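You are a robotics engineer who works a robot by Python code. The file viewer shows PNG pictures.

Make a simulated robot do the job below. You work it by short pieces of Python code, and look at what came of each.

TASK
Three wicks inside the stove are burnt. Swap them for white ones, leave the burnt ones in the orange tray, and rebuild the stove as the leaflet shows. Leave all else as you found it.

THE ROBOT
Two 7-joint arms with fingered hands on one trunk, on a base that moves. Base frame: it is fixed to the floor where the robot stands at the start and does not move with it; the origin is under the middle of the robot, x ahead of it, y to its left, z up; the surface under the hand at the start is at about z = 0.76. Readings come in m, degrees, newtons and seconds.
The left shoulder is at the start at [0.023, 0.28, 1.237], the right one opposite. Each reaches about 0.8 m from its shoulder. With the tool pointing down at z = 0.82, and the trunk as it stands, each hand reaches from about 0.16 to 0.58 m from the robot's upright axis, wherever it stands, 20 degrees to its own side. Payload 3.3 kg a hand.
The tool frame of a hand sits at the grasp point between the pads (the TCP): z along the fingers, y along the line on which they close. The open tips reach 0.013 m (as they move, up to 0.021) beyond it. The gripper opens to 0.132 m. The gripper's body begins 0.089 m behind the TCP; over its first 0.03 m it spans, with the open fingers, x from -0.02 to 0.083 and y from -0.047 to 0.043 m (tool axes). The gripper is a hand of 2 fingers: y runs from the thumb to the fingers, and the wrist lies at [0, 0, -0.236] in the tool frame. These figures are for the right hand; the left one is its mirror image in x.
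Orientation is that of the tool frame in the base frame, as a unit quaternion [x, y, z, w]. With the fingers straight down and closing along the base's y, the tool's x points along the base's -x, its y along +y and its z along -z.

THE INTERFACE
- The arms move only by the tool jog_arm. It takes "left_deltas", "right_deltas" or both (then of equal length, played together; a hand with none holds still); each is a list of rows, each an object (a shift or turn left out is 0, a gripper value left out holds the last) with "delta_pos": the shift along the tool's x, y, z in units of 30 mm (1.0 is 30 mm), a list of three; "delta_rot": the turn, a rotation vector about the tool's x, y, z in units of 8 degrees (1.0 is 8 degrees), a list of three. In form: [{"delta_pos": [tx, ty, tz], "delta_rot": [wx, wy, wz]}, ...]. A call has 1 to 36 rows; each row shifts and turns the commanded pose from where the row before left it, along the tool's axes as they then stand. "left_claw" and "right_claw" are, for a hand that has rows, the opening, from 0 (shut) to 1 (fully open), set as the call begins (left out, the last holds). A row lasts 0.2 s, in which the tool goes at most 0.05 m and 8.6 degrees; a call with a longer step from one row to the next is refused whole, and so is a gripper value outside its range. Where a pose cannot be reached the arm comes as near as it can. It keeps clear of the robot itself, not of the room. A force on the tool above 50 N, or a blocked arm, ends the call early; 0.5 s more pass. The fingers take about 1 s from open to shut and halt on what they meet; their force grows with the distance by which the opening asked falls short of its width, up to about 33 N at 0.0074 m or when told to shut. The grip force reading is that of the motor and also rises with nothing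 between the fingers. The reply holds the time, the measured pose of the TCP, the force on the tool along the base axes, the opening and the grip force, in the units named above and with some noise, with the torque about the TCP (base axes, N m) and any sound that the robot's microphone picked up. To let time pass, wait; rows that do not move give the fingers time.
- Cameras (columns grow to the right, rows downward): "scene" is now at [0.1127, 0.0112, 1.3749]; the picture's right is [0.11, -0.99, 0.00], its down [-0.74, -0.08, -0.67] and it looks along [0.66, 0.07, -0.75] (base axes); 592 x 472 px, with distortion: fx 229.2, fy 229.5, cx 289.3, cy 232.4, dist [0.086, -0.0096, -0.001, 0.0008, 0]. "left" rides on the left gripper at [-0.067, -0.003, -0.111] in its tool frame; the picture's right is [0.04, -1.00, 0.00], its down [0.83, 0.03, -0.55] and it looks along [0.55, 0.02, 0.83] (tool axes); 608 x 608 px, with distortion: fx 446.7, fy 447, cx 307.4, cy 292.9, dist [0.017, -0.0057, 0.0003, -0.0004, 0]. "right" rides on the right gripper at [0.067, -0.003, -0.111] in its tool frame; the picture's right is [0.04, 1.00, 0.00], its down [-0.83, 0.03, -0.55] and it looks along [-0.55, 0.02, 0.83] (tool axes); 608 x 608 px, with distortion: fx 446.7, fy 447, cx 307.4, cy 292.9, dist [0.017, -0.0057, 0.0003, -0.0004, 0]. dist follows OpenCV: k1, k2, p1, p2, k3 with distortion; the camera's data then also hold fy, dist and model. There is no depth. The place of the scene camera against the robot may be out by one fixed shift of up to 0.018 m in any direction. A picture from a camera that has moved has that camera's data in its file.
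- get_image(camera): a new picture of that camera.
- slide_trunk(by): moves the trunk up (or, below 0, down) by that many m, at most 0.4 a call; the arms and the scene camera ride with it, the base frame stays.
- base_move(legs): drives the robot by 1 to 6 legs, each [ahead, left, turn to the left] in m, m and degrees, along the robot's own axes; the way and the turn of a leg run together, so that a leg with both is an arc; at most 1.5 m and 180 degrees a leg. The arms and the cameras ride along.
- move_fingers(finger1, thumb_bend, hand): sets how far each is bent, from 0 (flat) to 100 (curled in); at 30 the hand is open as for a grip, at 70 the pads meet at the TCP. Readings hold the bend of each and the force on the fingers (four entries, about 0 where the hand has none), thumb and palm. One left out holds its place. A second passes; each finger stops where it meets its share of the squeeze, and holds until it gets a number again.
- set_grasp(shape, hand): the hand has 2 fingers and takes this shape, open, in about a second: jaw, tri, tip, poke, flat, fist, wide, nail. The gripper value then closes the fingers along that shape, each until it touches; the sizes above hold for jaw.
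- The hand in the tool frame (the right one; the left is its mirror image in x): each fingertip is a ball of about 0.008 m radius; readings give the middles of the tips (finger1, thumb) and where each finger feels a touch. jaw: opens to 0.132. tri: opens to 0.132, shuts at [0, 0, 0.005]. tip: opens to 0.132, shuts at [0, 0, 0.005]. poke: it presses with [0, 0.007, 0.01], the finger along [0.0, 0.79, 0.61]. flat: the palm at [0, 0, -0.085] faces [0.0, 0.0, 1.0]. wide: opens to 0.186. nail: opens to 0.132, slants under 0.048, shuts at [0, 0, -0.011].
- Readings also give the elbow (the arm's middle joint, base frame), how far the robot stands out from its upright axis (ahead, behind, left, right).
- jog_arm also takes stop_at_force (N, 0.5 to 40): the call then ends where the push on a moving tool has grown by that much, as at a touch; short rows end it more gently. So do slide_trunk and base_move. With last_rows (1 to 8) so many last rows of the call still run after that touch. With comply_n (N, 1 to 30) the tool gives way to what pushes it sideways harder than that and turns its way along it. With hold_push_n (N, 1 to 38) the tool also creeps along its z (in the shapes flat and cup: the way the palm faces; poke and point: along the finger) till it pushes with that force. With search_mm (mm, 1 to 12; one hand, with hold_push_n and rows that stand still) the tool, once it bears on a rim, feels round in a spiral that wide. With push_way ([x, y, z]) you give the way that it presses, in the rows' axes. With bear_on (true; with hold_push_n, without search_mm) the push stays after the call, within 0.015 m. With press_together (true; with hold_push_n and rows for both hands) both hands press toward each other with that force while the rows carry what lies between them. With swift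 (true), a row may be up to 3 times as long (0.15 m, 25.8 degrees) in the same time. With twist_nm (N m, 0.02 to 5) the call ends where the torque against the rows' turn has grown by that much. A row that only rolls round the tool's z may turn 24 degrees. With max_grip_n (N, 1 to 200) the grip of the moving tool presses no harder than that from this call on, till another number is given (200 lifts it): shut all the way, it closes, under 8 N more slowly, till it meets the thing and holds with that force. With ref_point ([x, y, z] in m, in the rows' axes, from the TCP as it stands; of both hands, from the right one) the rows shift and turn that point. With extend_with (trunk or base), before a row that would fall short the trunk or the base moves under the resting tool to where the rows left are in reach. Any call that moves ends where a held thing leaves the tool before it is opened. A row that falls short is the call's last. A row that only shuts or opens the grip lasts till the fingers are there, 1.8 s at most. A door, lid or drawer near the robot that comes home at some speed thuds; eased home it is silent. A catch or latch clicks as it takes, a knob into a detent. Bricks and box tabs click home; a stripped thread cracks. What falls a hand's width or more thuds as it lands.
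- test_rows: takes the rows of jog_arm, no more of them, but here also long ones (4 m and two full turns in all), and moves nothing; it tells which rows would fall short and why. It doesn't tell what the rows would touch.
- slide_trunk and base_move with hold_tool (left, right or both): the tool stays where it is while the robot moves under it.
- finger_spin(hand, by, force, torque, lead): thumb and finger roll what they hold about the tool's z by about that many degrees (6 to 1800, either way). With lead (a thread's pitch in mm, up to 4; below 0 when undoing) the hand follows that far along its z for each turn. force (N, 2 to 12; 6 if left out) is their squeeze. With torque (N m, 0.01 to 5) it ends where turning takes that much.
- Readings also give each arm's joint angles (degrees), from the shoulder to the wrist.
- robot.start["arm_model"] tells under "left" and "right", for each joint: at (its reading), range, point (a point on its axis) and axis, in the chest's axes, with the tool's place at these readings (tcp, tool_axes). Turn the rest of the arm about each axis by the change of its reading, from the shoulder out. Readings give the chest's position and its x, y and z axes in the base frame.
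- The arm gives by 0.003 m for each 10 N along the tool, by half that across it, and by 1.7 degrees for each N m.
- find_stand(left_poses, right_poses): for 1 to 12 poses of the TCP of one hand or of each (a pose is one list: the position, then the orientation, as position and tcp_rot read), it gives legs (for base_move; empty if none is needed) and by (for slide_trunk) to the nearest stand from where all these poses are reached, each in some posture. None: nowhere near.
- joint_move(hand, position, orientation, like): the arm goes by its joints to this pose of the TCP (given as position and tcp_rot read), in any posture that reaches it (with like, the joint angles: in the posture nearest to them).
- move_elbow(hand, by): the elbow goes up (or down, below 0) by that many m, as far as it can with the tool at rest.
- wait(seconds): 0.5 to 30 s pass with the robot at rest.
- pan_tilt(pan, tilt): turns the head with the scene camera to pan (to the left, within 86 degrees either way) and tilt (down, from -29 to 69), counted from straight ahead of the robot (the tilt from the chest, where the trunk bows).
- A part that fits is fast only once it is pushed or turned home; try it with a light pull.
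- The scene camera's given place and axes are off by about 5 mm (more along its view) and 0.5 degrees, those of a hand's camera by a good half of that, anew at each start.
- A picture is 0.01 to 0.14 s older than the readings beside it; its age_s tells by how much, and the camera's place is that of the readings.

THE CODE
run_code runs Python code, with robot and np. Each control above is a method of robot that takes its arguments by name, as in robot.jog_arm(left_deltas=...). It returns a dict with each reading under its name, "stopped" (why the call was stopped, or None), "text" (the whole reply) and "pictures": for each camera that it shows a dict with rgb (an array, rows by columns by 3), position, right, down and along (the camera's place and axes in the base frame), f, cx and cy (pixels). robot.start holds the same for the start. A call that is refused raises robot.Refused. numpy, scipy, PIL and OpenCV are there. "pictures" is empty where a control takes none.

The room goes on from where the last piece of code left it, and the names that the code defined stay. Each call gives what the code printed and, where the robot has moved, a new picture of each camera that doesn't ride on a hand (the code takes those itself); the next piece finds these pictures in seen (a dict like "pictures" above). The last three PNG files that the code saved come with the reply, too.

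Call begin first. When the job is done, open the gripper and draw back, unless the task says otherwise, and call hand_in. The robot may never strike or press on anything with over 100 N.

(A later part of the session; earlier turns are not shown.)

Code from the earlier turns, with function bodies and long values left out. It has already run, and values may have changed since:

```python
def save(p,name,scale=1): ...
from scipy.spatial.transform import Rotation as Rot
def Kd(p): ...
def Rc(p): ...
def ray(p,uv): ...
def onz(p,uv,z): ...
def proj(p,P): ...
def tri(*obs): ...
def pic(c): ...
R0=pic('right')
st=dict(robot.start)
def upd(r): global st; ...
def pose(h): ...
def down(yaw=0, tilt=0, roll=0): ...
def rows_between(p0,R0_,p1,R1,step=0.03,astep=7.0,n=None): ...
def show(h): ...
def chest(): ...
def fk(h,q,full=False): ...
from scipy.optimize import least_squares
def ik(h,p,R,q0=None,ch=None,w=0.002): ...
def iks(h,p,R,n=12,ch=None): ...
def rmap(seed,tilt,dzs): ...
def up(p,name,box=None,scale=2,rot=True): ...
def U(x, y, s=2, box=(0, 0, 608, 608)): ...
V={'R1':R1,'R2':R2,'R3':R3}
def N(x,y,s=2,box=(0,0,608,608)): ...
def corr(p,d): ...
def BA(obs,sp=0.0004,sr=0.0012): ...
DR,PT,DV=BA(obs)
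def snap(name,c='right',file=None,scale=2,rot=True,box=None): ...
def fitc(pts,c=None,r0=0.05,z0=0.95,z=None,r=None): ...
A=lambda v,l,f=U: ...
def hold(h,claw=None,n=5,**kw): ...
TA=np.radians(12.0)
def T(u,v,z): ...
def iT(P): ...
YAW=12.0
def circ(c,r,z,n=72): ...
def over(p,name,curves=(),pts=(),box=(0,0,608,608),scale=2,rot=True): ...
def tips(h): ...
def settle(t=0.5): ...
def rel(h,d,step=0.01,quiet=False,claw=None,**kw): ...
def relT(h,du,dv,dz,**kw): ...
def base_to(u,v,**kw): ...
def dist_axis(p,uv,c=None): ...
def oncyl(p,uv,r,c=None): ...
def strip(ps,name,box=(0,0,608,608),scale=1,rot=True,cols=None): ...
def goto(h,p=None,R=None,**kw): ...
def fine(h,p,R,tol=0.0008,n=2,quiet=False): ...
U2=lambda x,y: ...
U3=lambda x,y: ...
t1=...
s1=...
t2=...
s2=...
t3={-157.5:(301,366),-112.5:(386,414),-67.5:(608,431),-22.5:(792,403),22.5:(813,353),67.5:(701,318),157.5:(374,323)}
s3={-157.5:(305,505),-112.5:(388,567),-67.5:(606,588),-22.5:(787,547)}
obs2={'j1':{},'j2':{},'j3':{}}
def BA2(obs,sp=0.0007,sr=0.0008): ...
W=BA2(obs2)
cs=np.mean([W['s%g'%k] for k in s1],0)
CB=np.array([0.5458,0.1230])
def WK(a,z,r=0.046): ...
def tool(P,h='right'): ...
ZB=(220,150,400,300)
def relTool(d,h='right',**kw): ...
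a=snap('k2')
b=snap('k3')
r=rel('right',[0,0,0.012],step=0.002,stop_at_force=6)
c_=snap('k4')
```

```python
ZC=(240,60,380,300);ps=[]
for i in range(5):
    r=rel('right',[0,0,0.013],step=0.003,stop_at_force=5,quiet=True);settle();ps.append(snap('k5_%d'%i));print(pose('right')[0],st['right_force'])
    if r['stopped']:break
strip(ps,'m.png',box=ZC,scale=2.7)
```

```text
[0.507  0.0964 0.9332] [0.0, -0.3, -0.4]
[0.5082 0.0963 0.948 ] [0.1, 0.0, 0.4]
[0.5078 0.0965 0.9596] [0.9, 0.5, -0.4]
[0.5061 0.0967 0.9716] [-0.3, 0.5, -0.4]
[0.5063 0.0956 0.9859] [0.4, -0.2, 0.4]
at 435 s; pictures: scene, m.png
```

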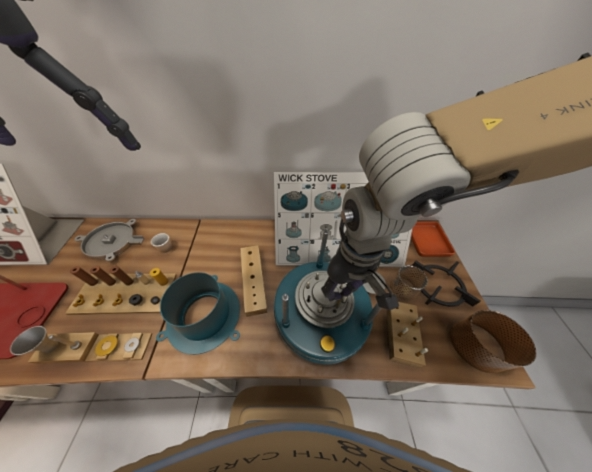

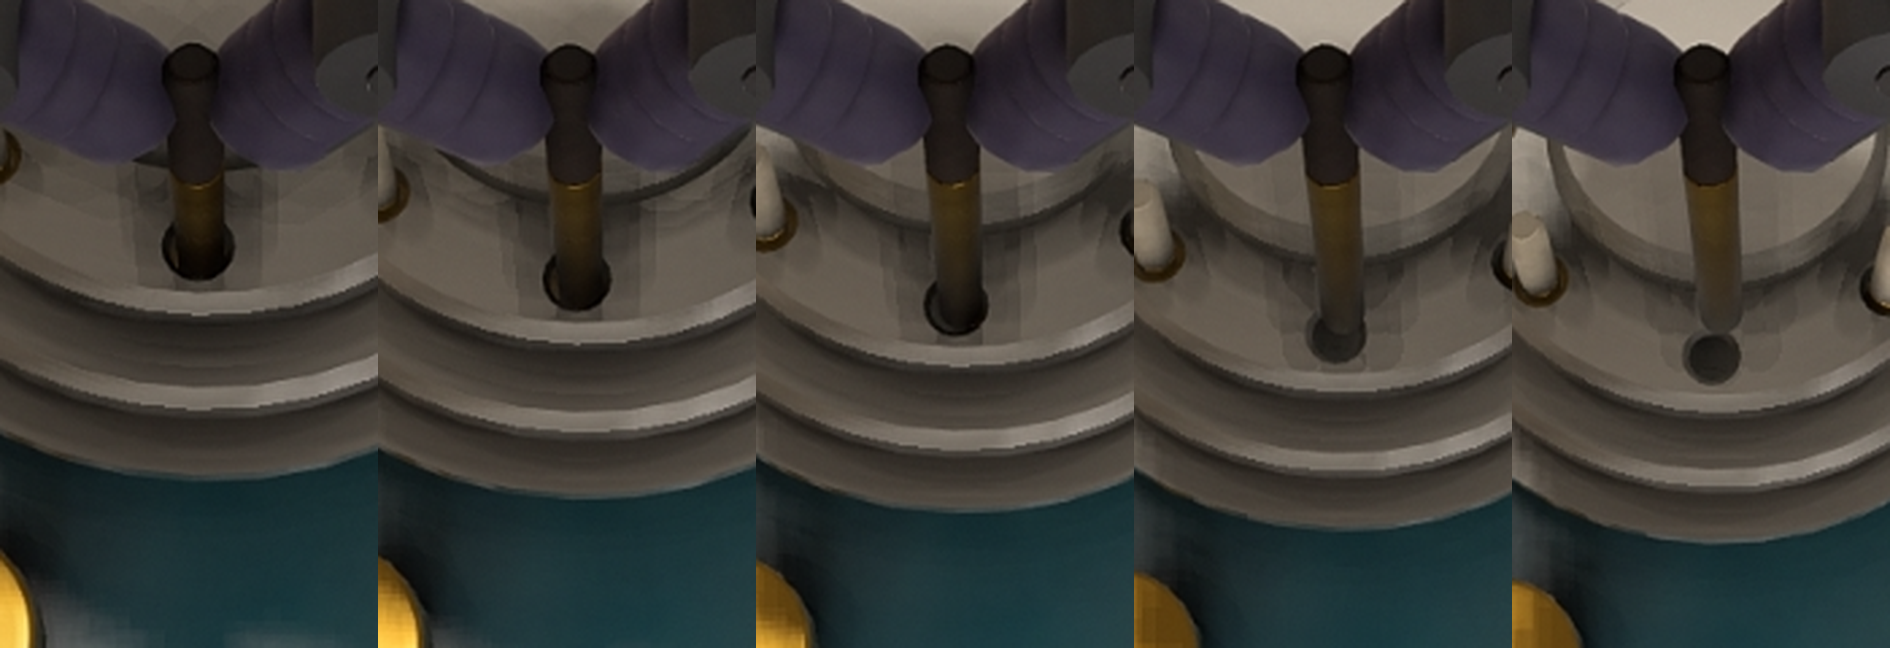

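```python
p=V['k5_4']
def tplane(p,uv,x=0.0,h='right'):
    p0,R=pose(h);o,v=ray(p,uv);o=R.inv().apply(o-p0);v=R.inv().apply(v);return o+v*(x-o[0])/v[0]
UC=lambda x,y:U(x,y,2.7,ZC)
print(tplane(p,UC(1719-1512,331),0.003),tplane(p,UC(1702-1512,62)),tplane(p,UC(1710-1512,186),0.0035))
rel('right',[0,0,0.12],step=0.015,quiet=True)
U13=lambda x,y:U(x,y,1.3)
for a,b in (((712,463),(342,176)),((915,463),(499,177)),((700,293),(346,70)),((881,293),(486,71))):
    X,e=tri((V['d2'],U(*a)),(V['g6'],U13(*b)));print(iT(X),e,iT(onz(V['d2'],U(*a),0.78)))
c,C=chest();x,y,hd=st['robot x, y, heading'];b0=np.array([x,y,0])
for (bu,bv) in ((-0.363,0.079),(-0.35,-0.02),(-0.35,-0.08)):
  for dz in (0,-0.06):
    ch=(c+T(bu,bv,0)-b0+[0,0,dz],C)
    print(bu,bv,c[2]+dz,ik('right',T(0.24,-0.395,0.778),down(YAW+180,-50),[90,20,-120,60,-50,0,-100],ch))
```

```text
[ 0.003  -0.0012  0.0671] [ 0.      0.0008 -0.0075] [ 0.0035 -0.0001  0.0149]
[ 0.1907 -0.3472  0.7854] [1.8, 1.8] [ 0.1942 -0.3465  0.78  ]
[ 0.1936 -0.4486  0.7854] [1.9, 1.9] [ 0.1974 -0.4491  0.78  ]
[ 0.3151 -0.3419  0.7917] [0.4, 0.4] [ 0.3319 -0.3436  0.78  ]
[ 0.3256 -0.4479  0.787 ] [0.7, 0.7] [ 0.3347 -0.4502  0.78  ]
-0.363 0.079 1.2755 (array([  50.838 ,   26.9122, -108.1189,   14.031 ,    7.9097,   11.5399,
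       -162.0358]), np.float64(0.0006380438445780498), array([ 0.4769, -0.2074,  1.0956]))
-0.363 0.079 1.2155 (array([  68.0924,   44.0254, -121.9064,   51.9865,    5.3749,   -5.6065,
       -157.9801]), np.float64(1.0719263042418576e-05), array([ 0.4929, -0.283 ,  1.1159]))
-0.35 -0.02 1.2755 (array([  61.3041,   32.62  , -122.9829,   52.2574,    7.9216,  -18.7937,
       -154.9071]), np.float64(1.0422268982674395e-05), array([ 0.5302, -0.3271,  1.1365]))
-0.35 -0.02 1.2155 (array([  70.893 ,   41.6005, -121.1832,   70.5622,    1.5049,  -25.2111,
       -157.7594]), np.float64(1.2858781720785459e-05), array([ 0.5359, -0.365 ,  1.1236]))
-0.35 -0.08 1.2755 (array([  62.6953,   27.5096, -123.32  ,   56.5675,    4.5613,  -26.9894,
       -152.7333]), np.float64(1.0787383750973956e-05), array([ 0.5505, -0.3601,  1.1365]))
-0.35 -0.08 1.2155 (array([  71.8448,   35.438 , -121.3347,   73.7674,   -2.0901,  -33.2823,
       -153.6861]), np.float64(1.360142063396454e-05), array([ 0.5605, -0.3944,  1.1215]))
at 437 s; pictures: scene
```

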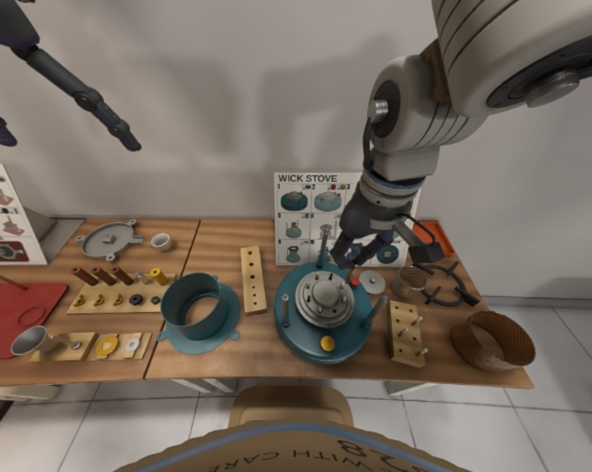

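```python
L=[]
for i in range(8):
    rel('right',[0,0,0.002*(-1)**i],quiet=True);settle();p=pic('right');p0,R=pose('right')
    L.append(np.r_[R.inv().apply(p['position']-p0)*1000,R.inv().apply(p['along']),R.inv().apply(p['right']),(np.array(p['position'])*1000)%100,(p0*1000)%100])
L=np.array(L);np.set_printoptions(linewidth=200);print(L.round(3))
print(R0['position'],robot.start['right_position'],R0['along'],R0['right'])
```

```text
[[  66.418   -2.982 -110.645   -0.552    0.025    0.833    0.04     0.999   -0.004   54.8     56.2     18.3      8.      96.2      7.7  ]
 [  66.256   -3.455 -110.946   -0.553    0.025    0.833    0.041    0.999   -0.002   55.      55.9     16.7      7.8     96.2      5.8  ]
 [  67.092   -3.974 -111.247   -0.554    0.024    0.832    0.04     0.999   -0.002   55.2     55.4     19.6      8.4     96.6      8.4  ]
 [  66.921   -3.366 -110.646   -0.551    0.024    0.834    0.041    0.999   -0.002   54.4     55.3     16.8      7.8     95.9      6.2  ]
 [  66.947   -3.226 -111.046   -0.552    0.024    0.834    0.042    0.999   -0.002   54.4     56.3     18.       7.9     96.8      7.   ]
 [  66.618   -0.428 -110.94    -0.552    0.024    0.833    0.041    0.999   -0.001   53.5     57.7     16.8      8.3     95.7      5.9  ]
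 [  66.844   -4.142 -111.547   -0.552    0.025    0.834    0.041    0.999   -0.003   55.      55.9     18.5      7.9     97.1      7.   ]
 [  66.798   -2.115 -112.844   -0.553    0.025    0.832    0.042    0.999   -0.002   54.      56.8     18.1      8.      96.3      5.3  ]]
[ 0.3301 -0.1041  1.295 ] [0.3974, -0.1014, 1.1842] [ 0.5523  0.0207 -0.8333] [-0.0401  0.9992 -0.0018]
at 445 s; pictures: scene
```

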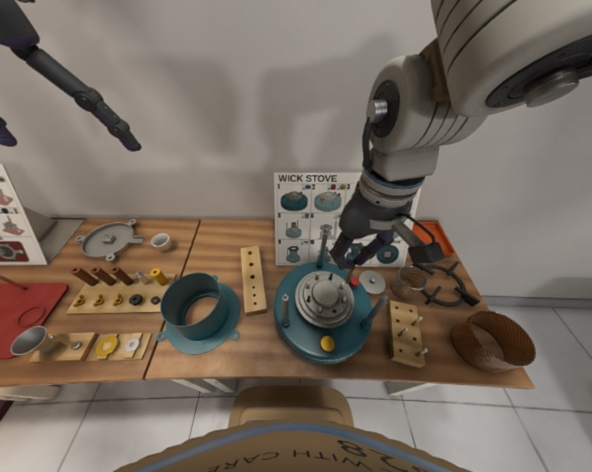

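```python
al=L[:,3:6].mean(0);al/=np.linalg.norm(al);ri=L[:,6:9].mean(0);ri-=al*(ri@al);ri/=np.linalg.norm(ri)
TC=corr(dict(R0,position=np.array([0.0669,-0.003,-0.111]),right=ri,along=al,down=np.cross(al,ri)),DR)
def tx(uv,x=0.0):
    o,v=ray(TC,uv);return o+v*(x-o[0])/v[0]
print(tx(UC(1719-1512,331),0.003),tx(UC(1702-1512,62)),tx(UC(1710-1512,186),0.0035))
def to_tray(v):
    goto('right',T(-0.02,-0.14,1.10),down(YAW+100),step=0.025,quiet=True)
    base_to(-0.355,-0.03)
    goto('right',T(0.10,-0.385,1.0),down(YAW+180,-15),step=0.025,quiet=True)
    P=T(0.250,v,0.87);Rr=down(YAW+180,-45)
    print(goto('right',P,Rr,test=True).split('\n')[0])
    goto('right',P,Rr,step=0.015,stop_at_force=4);settle()
to_tray(-0.397)
a=snap('l1');over(a,'c0.png',[],[T(0.195,-0.35,0.785),T(0.195,-0.447,0.785),T(0.32,-0.347,0.785),T(0.32,-0.447,0.785),T(0.3,-0.397,0.763)],rot=False,scale=1.6)
```

```text
[ 0.003  -0.0015  0.0763] [ 0.      0.0007 -0.0024] [ 0.0035 -0.0002  0.0214]
base [-0.3552 -0.0338  0.    ] 12.2
every row is in reach
right p [ 0.8723 -0.2131  0.8706] z [ 0.694  0.146 -0.705] y [ 0.208 -0.978  0.003] F [-0.6, 0.3, -0.1] T [-0.01, 0.04, -0.02] w 0.0048 gf 8.1 J [81.8, 40.3, -124.6, 73.8, -11.6, -22.5, -149.4]
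at 464 s; pictures: scene, c0.png
```

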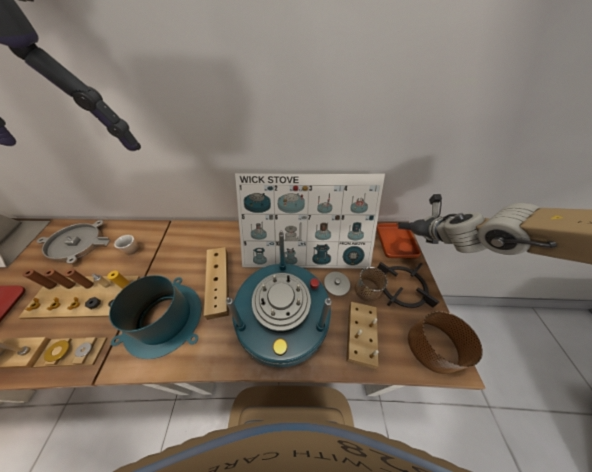

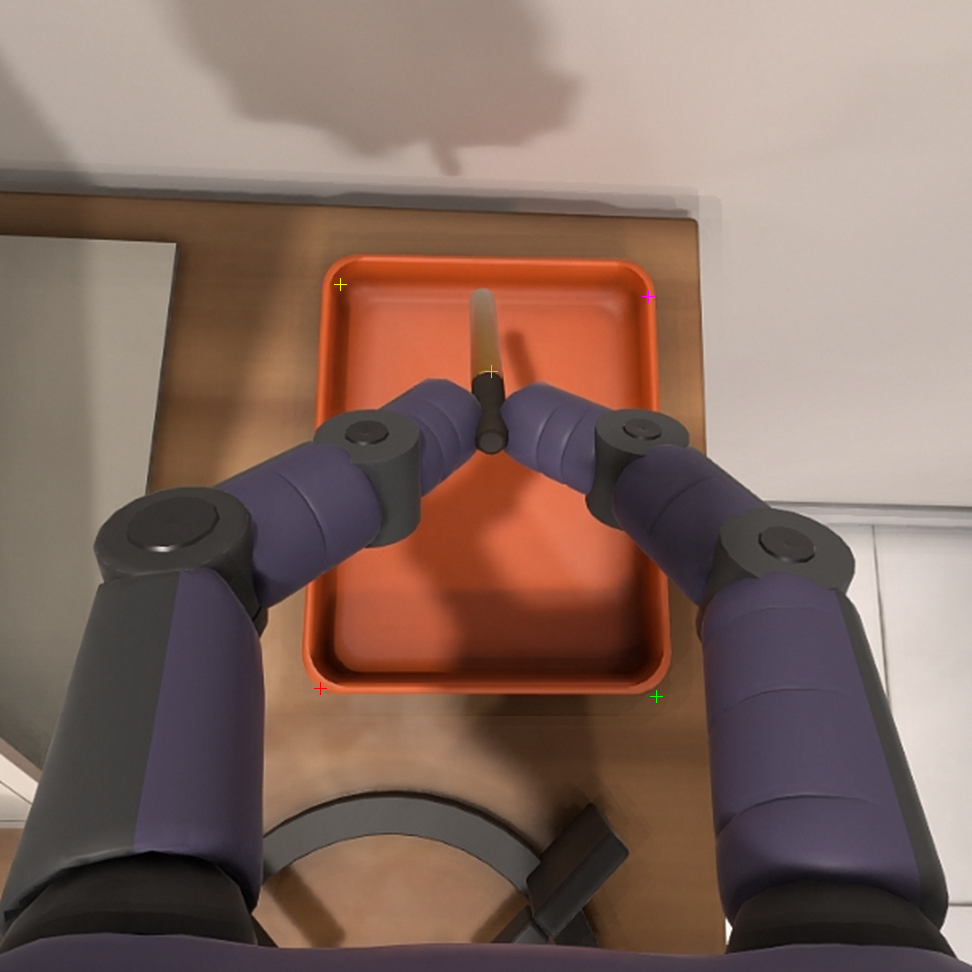

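```python
def lay(v):
    Rr=down(YAW+180,-45)
    r=goto('right',T(0.252,v,0.822),Rr,step=0.006,stop_at_force=3,quiet=True)
    if not r['stopped']: r=goto('right',T(0.238,v,0.786),Rr,step=0.004,stop_at_force=3)
    settle();a=snap('l2')
    hold('right',0.15,5);settle();b=snap('l3')
    goto('right',T(0.21,v,0.88),Rr,step=0.015,quiet=True);settle();c_=snap('l4')
    strip([a,b,c_],'m.png',box=(150,100,460,460),scale=1.8,rot=False)
lay(-0.397)
```

```text
right p [ 0.8614 -0.2175  0.7843] z [ 0.69   0.151 -0.708] y [ 0.21  -0.978 -0.003] F [-0.9, -0.5, 0.1] T [0.02, -0.04, 0.01] w 0.0047 gf 8.3 J [67.7, 32.9, -125.6, 56.7, -0.6, -17.8, -150.3]
at 475 s; pictures: scene, m.png
```

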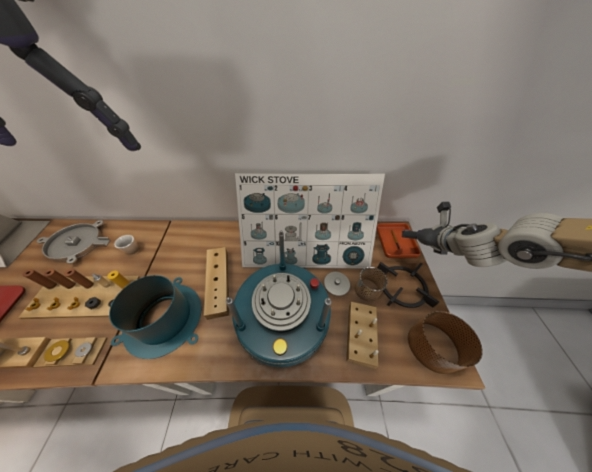

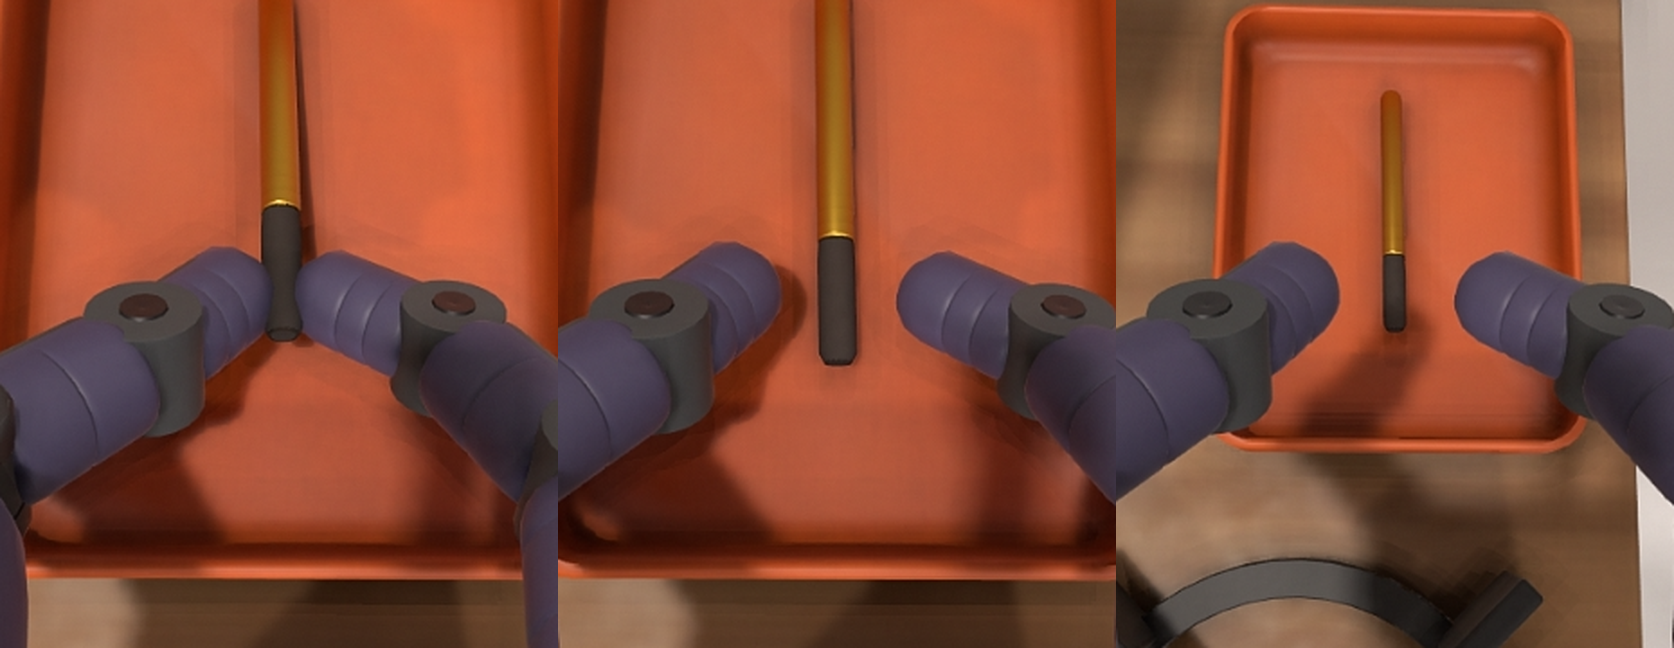

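```python
f=lambda x,y:N(x,y,1.8,(150,100,460,460))
print(np.linalg.norm(onz(V['l4'],f(278,332),0.7665)-onz(V['l4'],f(276,89),0.7665)))
def from_tray(bv=0.09):
    goto('right',T(0.10,-0.385,1.0),down(YAW+180,-15),step=0.025,quiet=True)
    goto('right',T(-0.02,-0.25,1.10),down(YAW+100),step=0.025,quiet=True)
    base_to(-0.365,bv)
from_tray()
def over_wick(a,yaw):
    goto('right',WK(a,1.07),down(YAW+yaw),quiet=True,claw=0.12)
    goto('right',WK(a,0.97),down(YAW+yaw),step=0.012,quiet=True,stop_at_force=4)
    goto('right',WK(a,0.929),down(YAW+yaw),step=0.008,stop_at_force=3);settle()
    p=snap('k1');over(p,'c0.png',[],[WK(a,0.909),WK(a,0.8845)],box=ZB,scale=6)
over_wick(112.5,112.5)
```

```text
0.08209510126380838
base [-0.3666  0.0925  0.    ] 12.0
right p [0.5189 0.1615 0.9286] z [-0.008 -0.003 -1.   ] y [-0.823 -0.567  0.008] F [-0.4, 0.3, 0.3] T [0.0, 0.0, 0.0] w 0.0165 gf 0.1 J [105.3, -5.8, -120.7, 93.2, -57.1, 13.2, -13.6]
at 494 s; pictures: scene, c0.png
```

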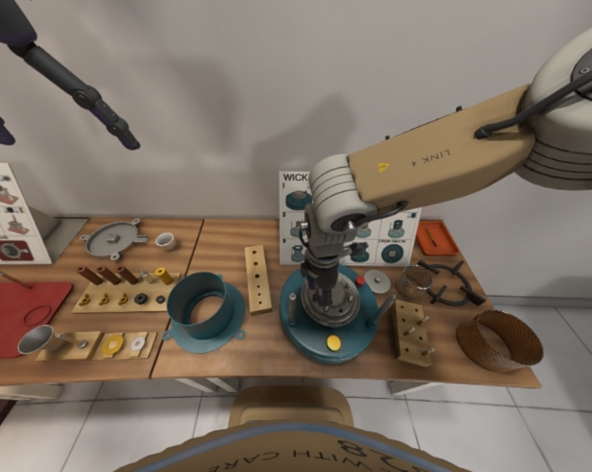

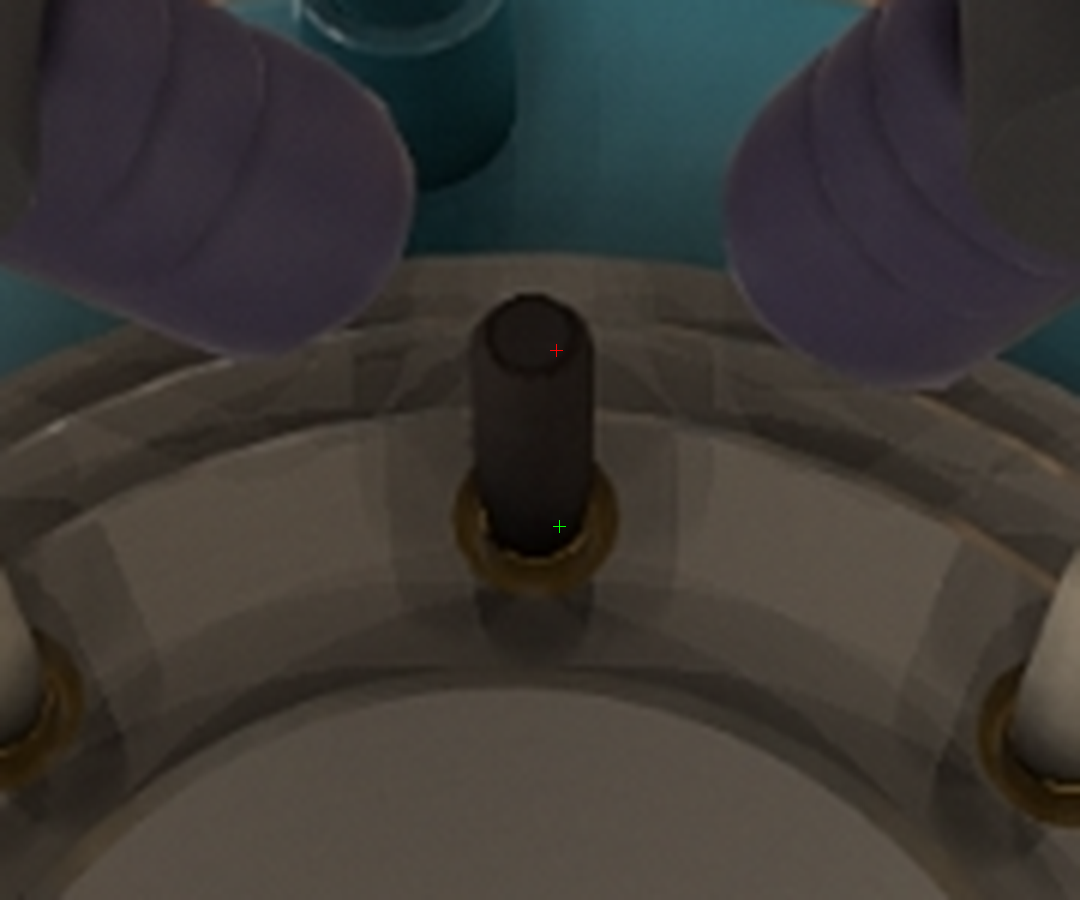

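```python
UB=lambda x,y:U(x,y,6,ZB)
def tz(uv,z):
    o,v=ray(TC,uv);return o+v*(z-o[2])/v[2]
def pull(uv):
    dz=pose('right')[0][2]-0.909;X=tz(uv,dz);print('wick in tool',X)
    relTool([X[0],X[1]+0.0003,0],quiet=True)
    r=relTool([0,0,dz+0.002],step=0.003,stop_at_force=2.5,quiet=True);settle();a=snap('k2');assert not r['stopped']
    hold('right',0.0,10,max_grip_n=8);settle();show('right');b=snap('k3')
    r=rel('right',[0,0,0.08],step=0.004,stop_at_force=5);settle();c_=snap('k4')
    strip([a,b,c_],'m.png',box=(220,100,400,300),scale=3.4)
pull(UB(531,334))
```

```text
wick in tool [-0.0005  0.0016  0.0196]
right p [0.5181 0.1626 0.9087] z [-0.005 -0.002 -1.   ] y [-0.824 -0.566  0.005] F [-0.3, -0.2, 0.0] T [-0.01, -0.03, -0.03] w 0.0041 gf 3.7 J [103.3, -6.9, -123.3, 92.2, -54.7, 11.6, -13.3]
right p [0.5194 0.1625 0.989 ] z [-0.006 -0.003 -1.   ] y [-0.826 -0.564  0.007] F [0.1, 0.4, 0.6] T [0.03, 0.01, -0.01] w 0.0043 gf 3.4 J [113.8, -3.5, -115.7, 97.2, -60.2, 19.8, -11.6]
at 505 s; pictures: scene, m.png
```

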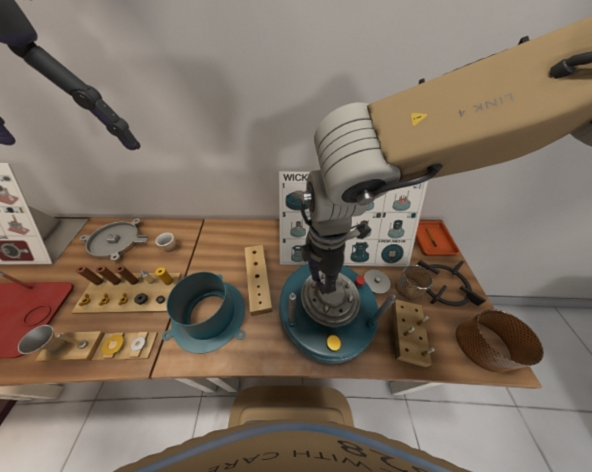

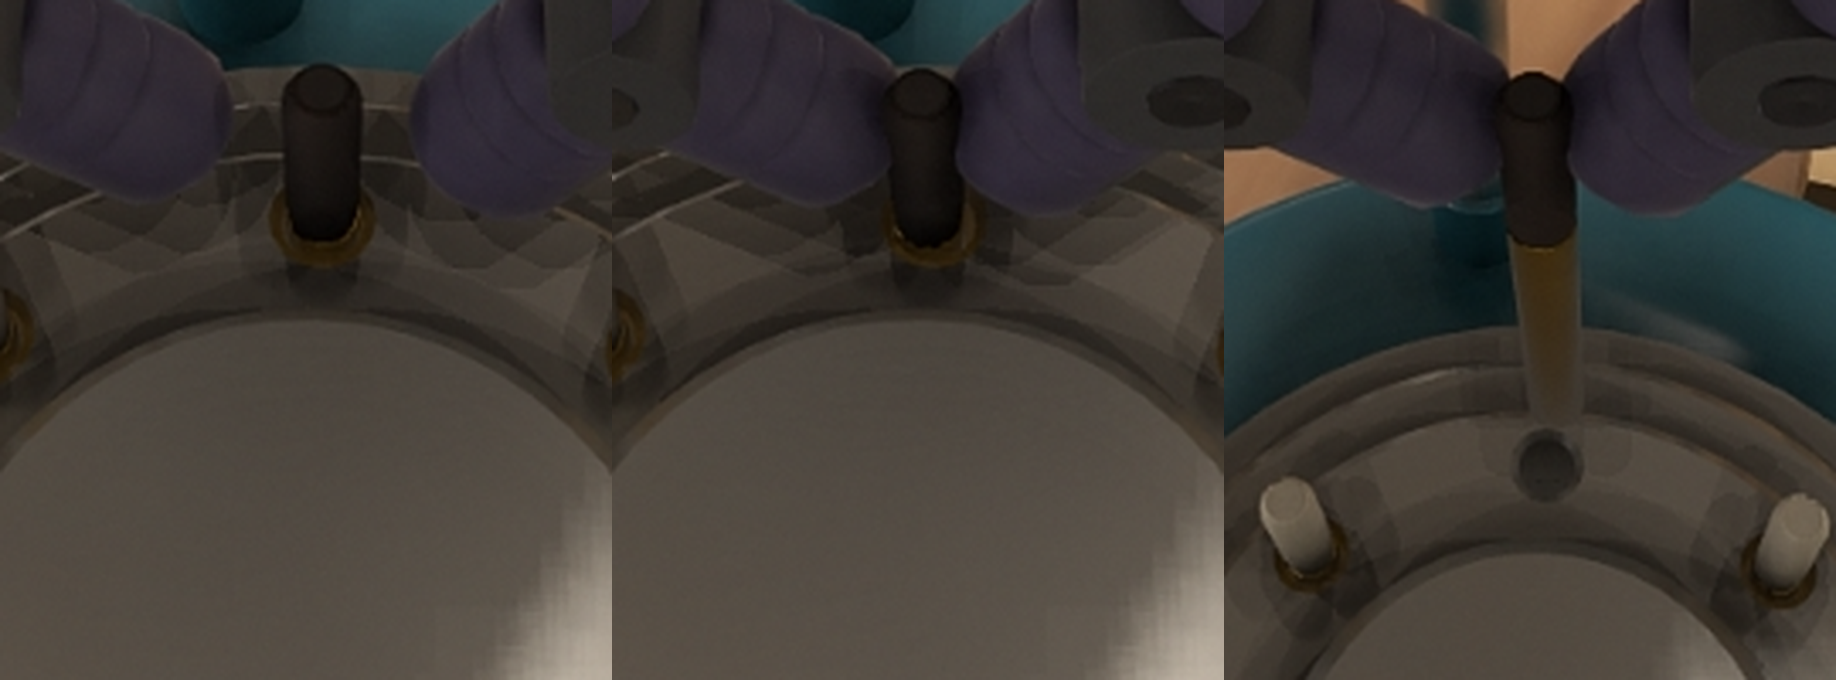

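```python
rel('right',[0,0,0.115],step=0.012);settle();a0=snap('t')
to_tray(-0.378)
print(st['right_gripper_width'],st['right_grasp_force'])
a=snap('l1');up(a,'c0.png',rot=False,scale=1.2)
assert st['right_gripper_width']>0.002
lay(-0.378)
```

```text
right p [0.5194 0.162  1.1035] z [-0.006 -0.003 -1.   ] y [-0.826 -0.564  0.007] F [-0.6, 0.0, -0.2] T [-0.04, 0.0, -0.01] w 0.0048 gf 3.3 J [128.4, -1.1, -108.9, 95.3, -66.5, 36.0, -14.7]
base [-0.3564 -0.0302  0.    ] 12.4
every row is in reach
right p [ 0.8685 -0.1948  0.8688] z [ 0.686  0.147 -0.712] y [ 0.209 -0.978 -0.   ] F [0.2, 0.1, 0.3] T [-0.01, -0.02, 0.01] w 0.0029 gf 3.6 J [82.9, 38.1, -126.6, 75.1, -12.5, -24.2, -146.1]
0.0029 3.7
right p [ 0.8584 -0.1989  0.7863] z [ 0.69   0.151 -0.708] y [ 0.21  -0.978 -0.003] F [0.4, 0.1, -0.3] T [0.0, 0.02, 0.01] w 0.0001 gf 7.4 J [69.3, 31.3, -128.2, 59.3, -1.2, -20.8, -147.5]
at 537 s; pictures: scene, c0.png, m.png
```

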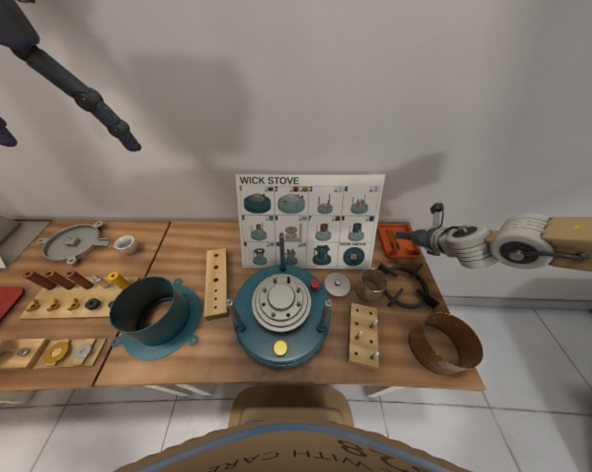

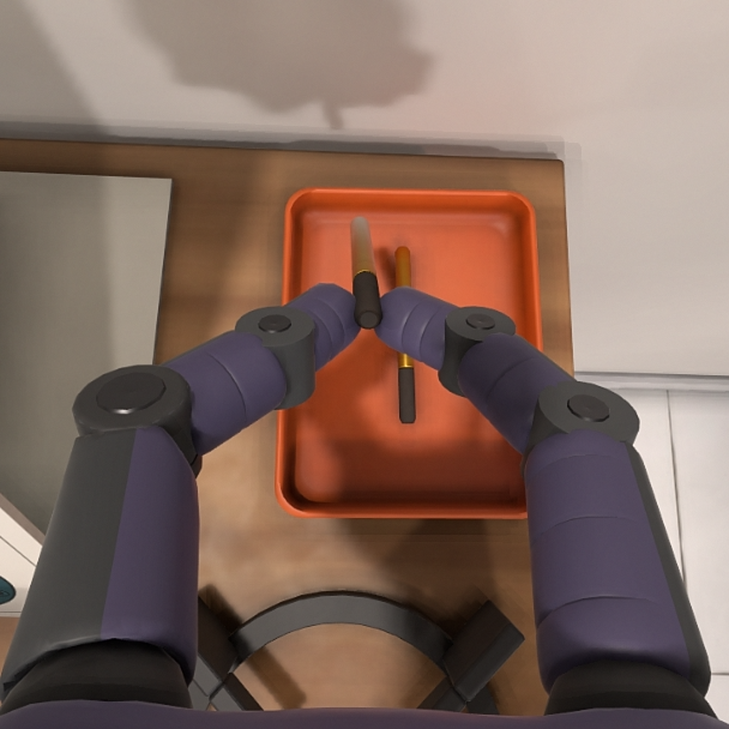

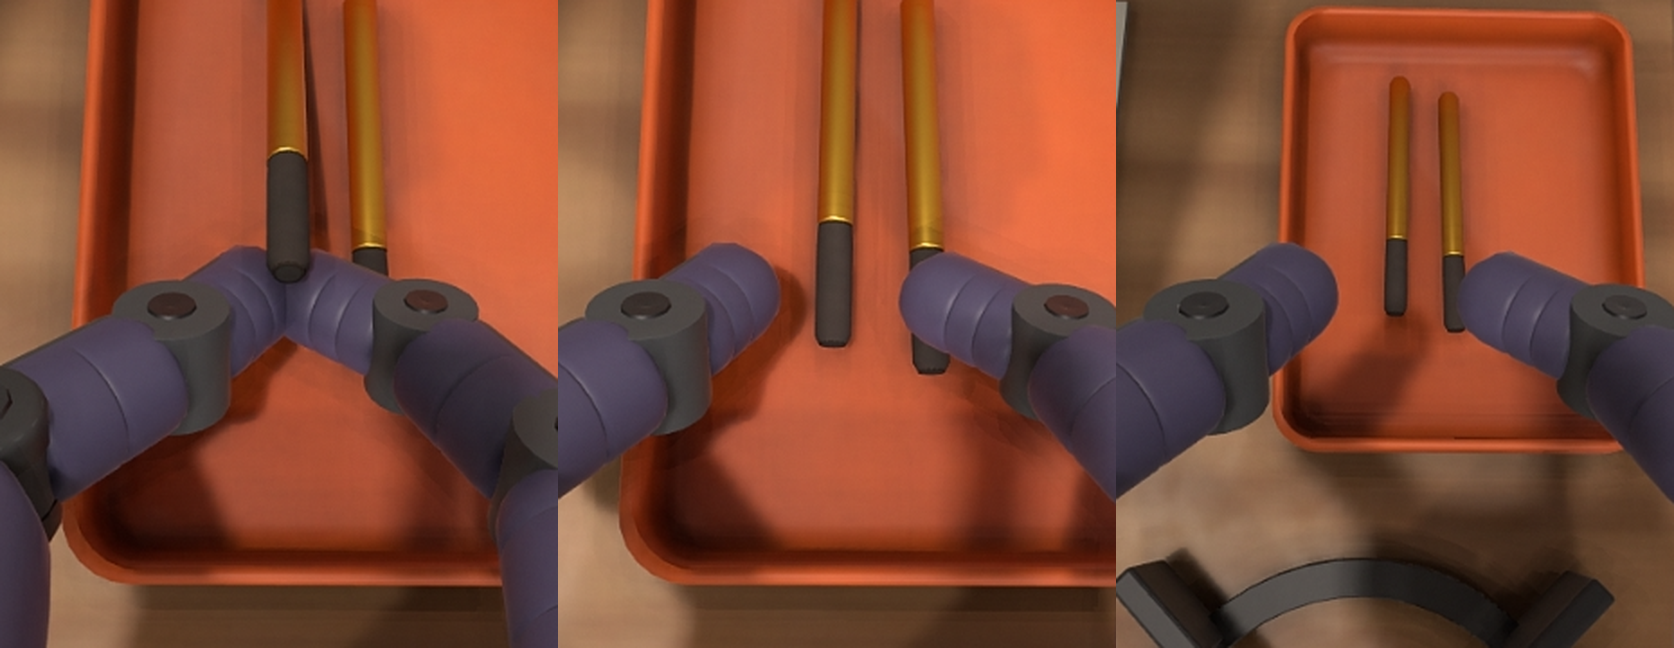

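```python
from_tray()
over_wick(-22.5,-22.5)
```

```text
base [-0.3632  0.0925  0.    ] 12.1
right p [0.5923 0.1153 0.9283] z [-0.    -0.002 -1.   ] y [ 0.179  0.984 -0.002] F [0.2, -1.0, 0.1] T [-0.02, -0.05, -0.01] w 0.0147 gf 0.1 J [101.4, 3.1, -120.0, 84.5, -61.7, 13.4, 104.2]
at 558 s; pictures: scene, c0.png
```

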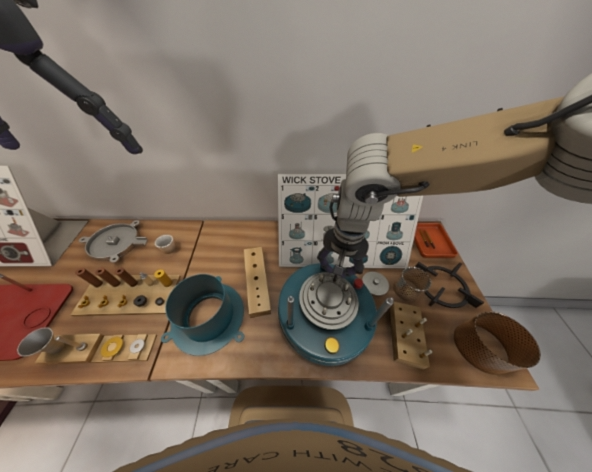

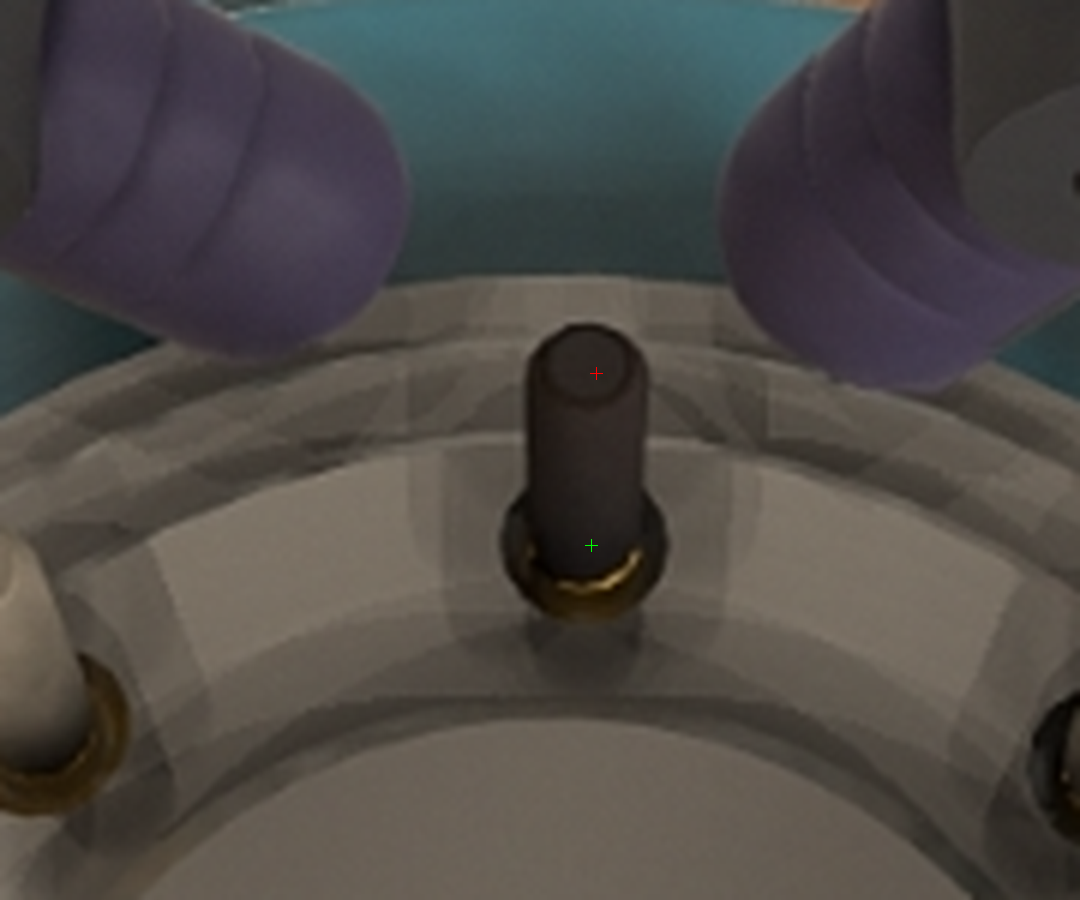

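```python
MR=np.array([ri,np.cross(al,ri),al]).T
def cam2tcp(praw):
    R=Rot.from_matrix(Rc(praw)@MR.T);return np.array(praw['position'])-R.apply([0.0669,-0.003,-0.111])
def avgpos(n=4):
    P=[]
    for i in range(n):
        r=upd(robot.jog_arm(right_deltas=[{'delta_pos':[0,0,0.005*(-1)**i]}]));P.append(pose('right')[0]);P.append(cam2tcp(pic('right')))
    P=np.array(P);print('avg',P.mean(0),'sd mm',(P.std(0)*1000).round(2));return P.mean(0)
P=avgpos();dz=P[2]-0.909;X=tz(UB(587,365),dz);print(X)
relTool([X[0]+0.0005,X[1]-0.0002,0],quiet=True)
r=relTool([0,0,dz+0.003],step=0.003,stop_at_force=2.5,quiet=True);settle();P=avgpos()
def grid(p,name,box,scale,pts=(),rot=True):
    # picture with tool-frame points drawn
    q=dict(TC,rgb=p['rgb']);over(q,name,[],pts,box=box,scale=scale,rot=rot)
ZD=(256,225,356,305)
a=snap('k2');grid(a,'c0.png',ZD,10,[[0,0,P[2]-0.909],[0,0,P[2]-0.8845],[0,0.0155,0.005],[0,-0.0165,0.005]])
```

```text
avg [0.5923 0.1157 0.9289] sd mm [0.34 0.66 0.56]
[ 0.0012 -0.0016  0.0199]
avg [0.5906 0.1136 0.9051] sd mm [0.13 0.27 0.22]
at 564 s; pictures: scene, c0.png
```

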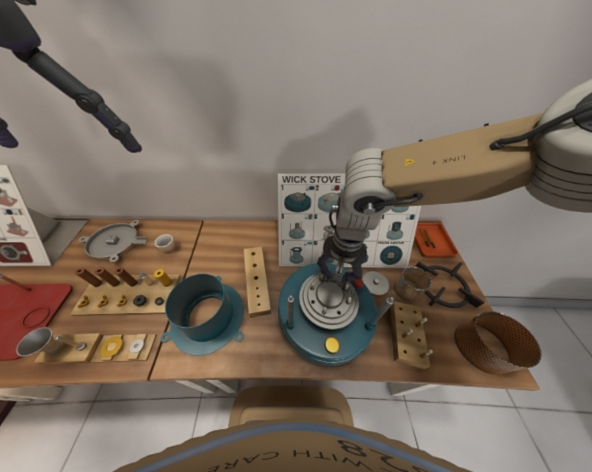

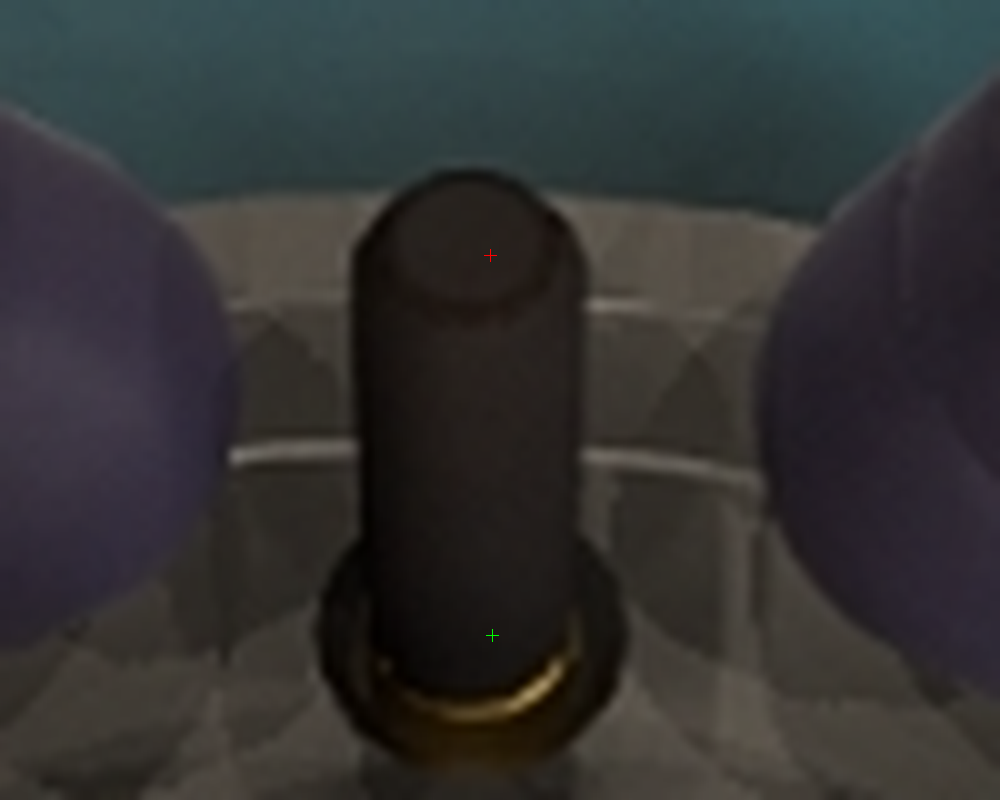

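```python
relTool([0,0.0008,0],quiet=True)
hold('right',0.0,10,max_grip_n=8);settle();show('right');b=snap('k3')
r=rel('right',[0,0,0.08],step=0.004,stop_at_force=5);settle();c_=snap('k4')
rel('right',[0,0,0.118],step=0.012);settle();d=snap('k5')
strip([a,b,c_,d],'m.png',box=(256,110,356,305),scale=4.5)
```

```text
right p [0.5906 0.1146 0.9061] z [-0.    -0.002 -1.   ] y [ 0.179  0.984 -0.002] F [-0.1, 0.6, 0.3] T [-0.02, 0.02, -0.03] w 0.0038 gf 8.6 J [99.4, 2.4, -122.4, 83.8, -58.9, 11.9, 104.6]
right p [0.5896 0.115  0.9847] z [-0.    -0.002 -1.   ] y [ 0.187  0.982 -0.002] F [-0.3, -0.1, 0.3] T [0.05, -0.06, 0.03] w 0.0038 gf 8.8 J [109.5, 4.8, -117.2, 89.1, -64.7, 19.1, 107.0]
right p [0.5896 0.1153 1.1035] z [ 0.002 -0.    -1.   ] y [0.187 0.982 0.   ] F [0.0, 0.1, 0.7] T [0.0, 0.0, 0.0] w 0.0038 gf 7.9 J [126.4, 4.5, -115.5, 87.8, -69.2, 36.3, 104.8]
at 576 s; pictures: scene, m.png
```

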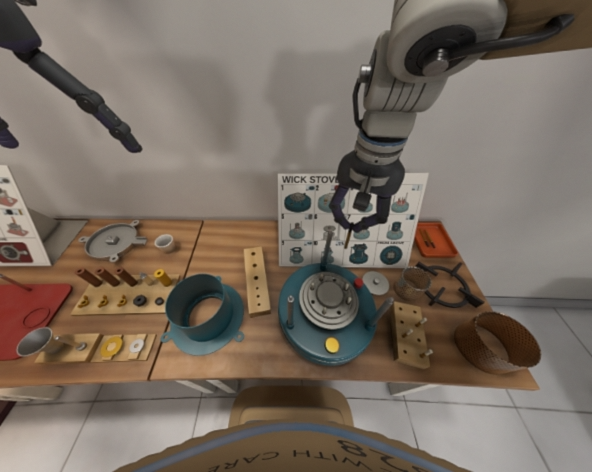

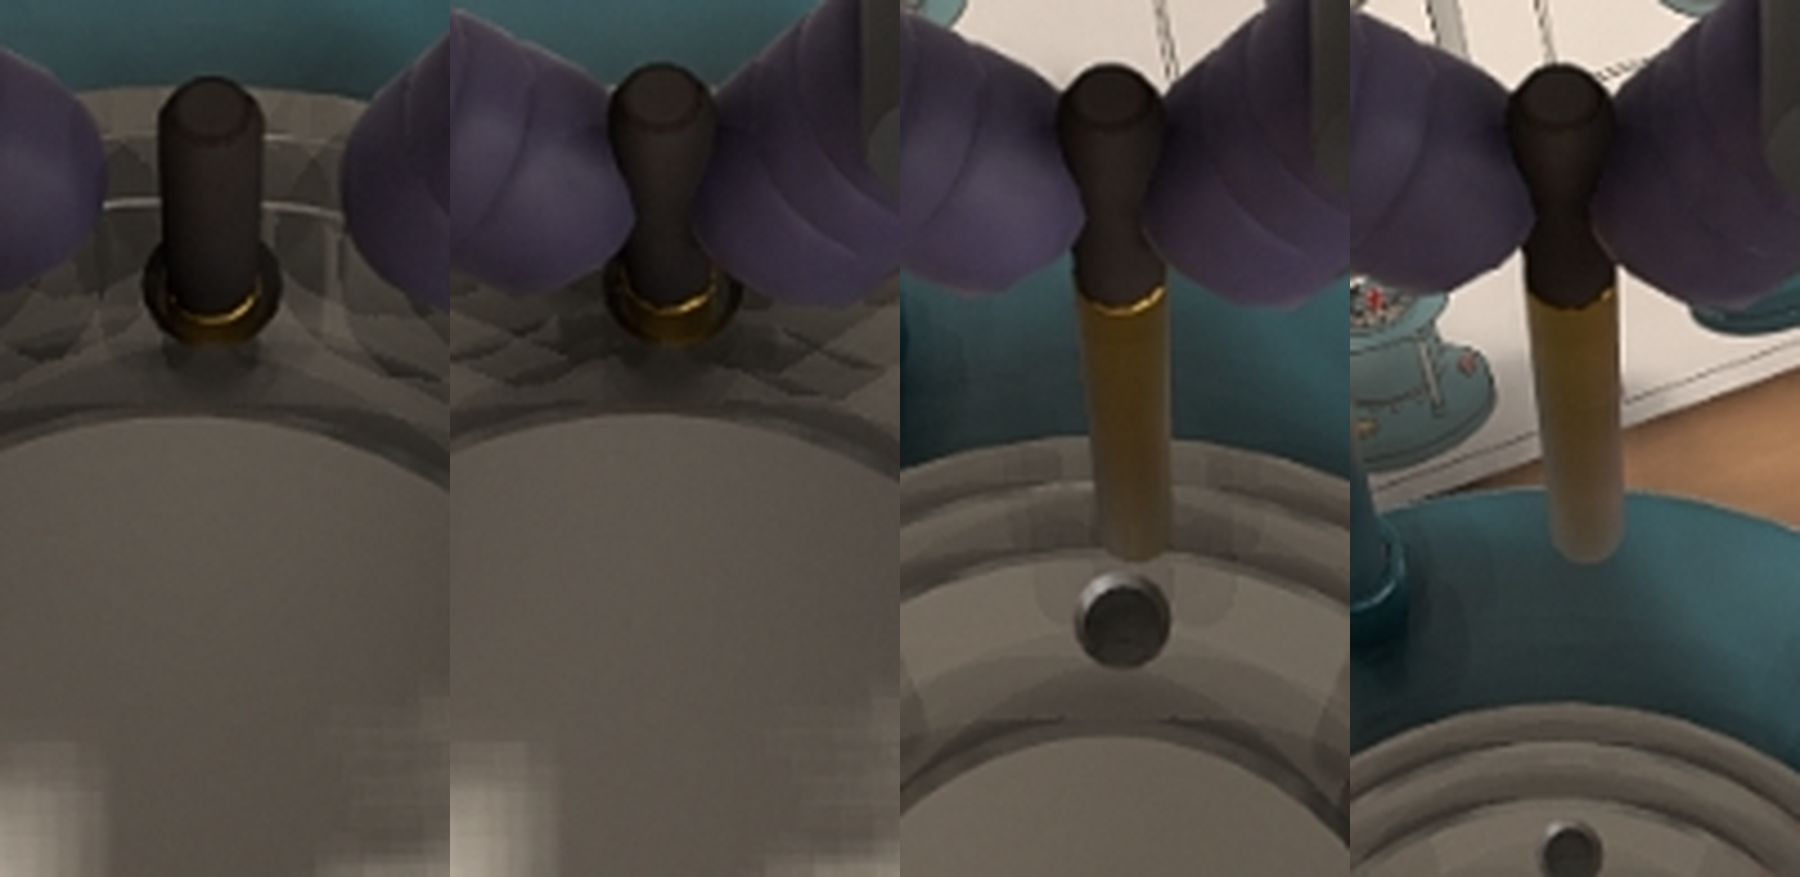

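```python
to_tray(-0.416)
print(st['right_gripper_width'],st['right_grasp_force'])
a=snap('l1');strip([d,a],'c0.png',box=(256,110,356,305),scale=4.5)
assert st['right_gripper_width']>0.002
lay(-0.416)
```

```text
base [-0.3566 -0.034   0.    ] 12.3
every row is in reach
right p [ 0.8784 -0.2332  0.8712] z [ 0.691  0.143 -0.708] y [ 0.205 -0.979  0.003] F [-0.2, 0.6, 0.0] T [0.01, 0.03, -0.02] w 0.0042 gf 7.7 J [81.5, 41.5, -125.8, 71.9, -10.0, -19.8, -150.4]
0.0042 7.5
right p [ 0.8662 -0.2324  0.7867] z [ 0.689  0.152 -0.709] y [ 0.209 -0.978 -0.006] F [-0.8, 0.1, 0.0] T [0.01, -0.03, -0.01] w 0.0042 gf 8.4 J [67.1, 33.7, -126.2, 55.0, 0.6, -15.6, -150.5]
at 608 s; pictures: scene, c0.png, m.png
```

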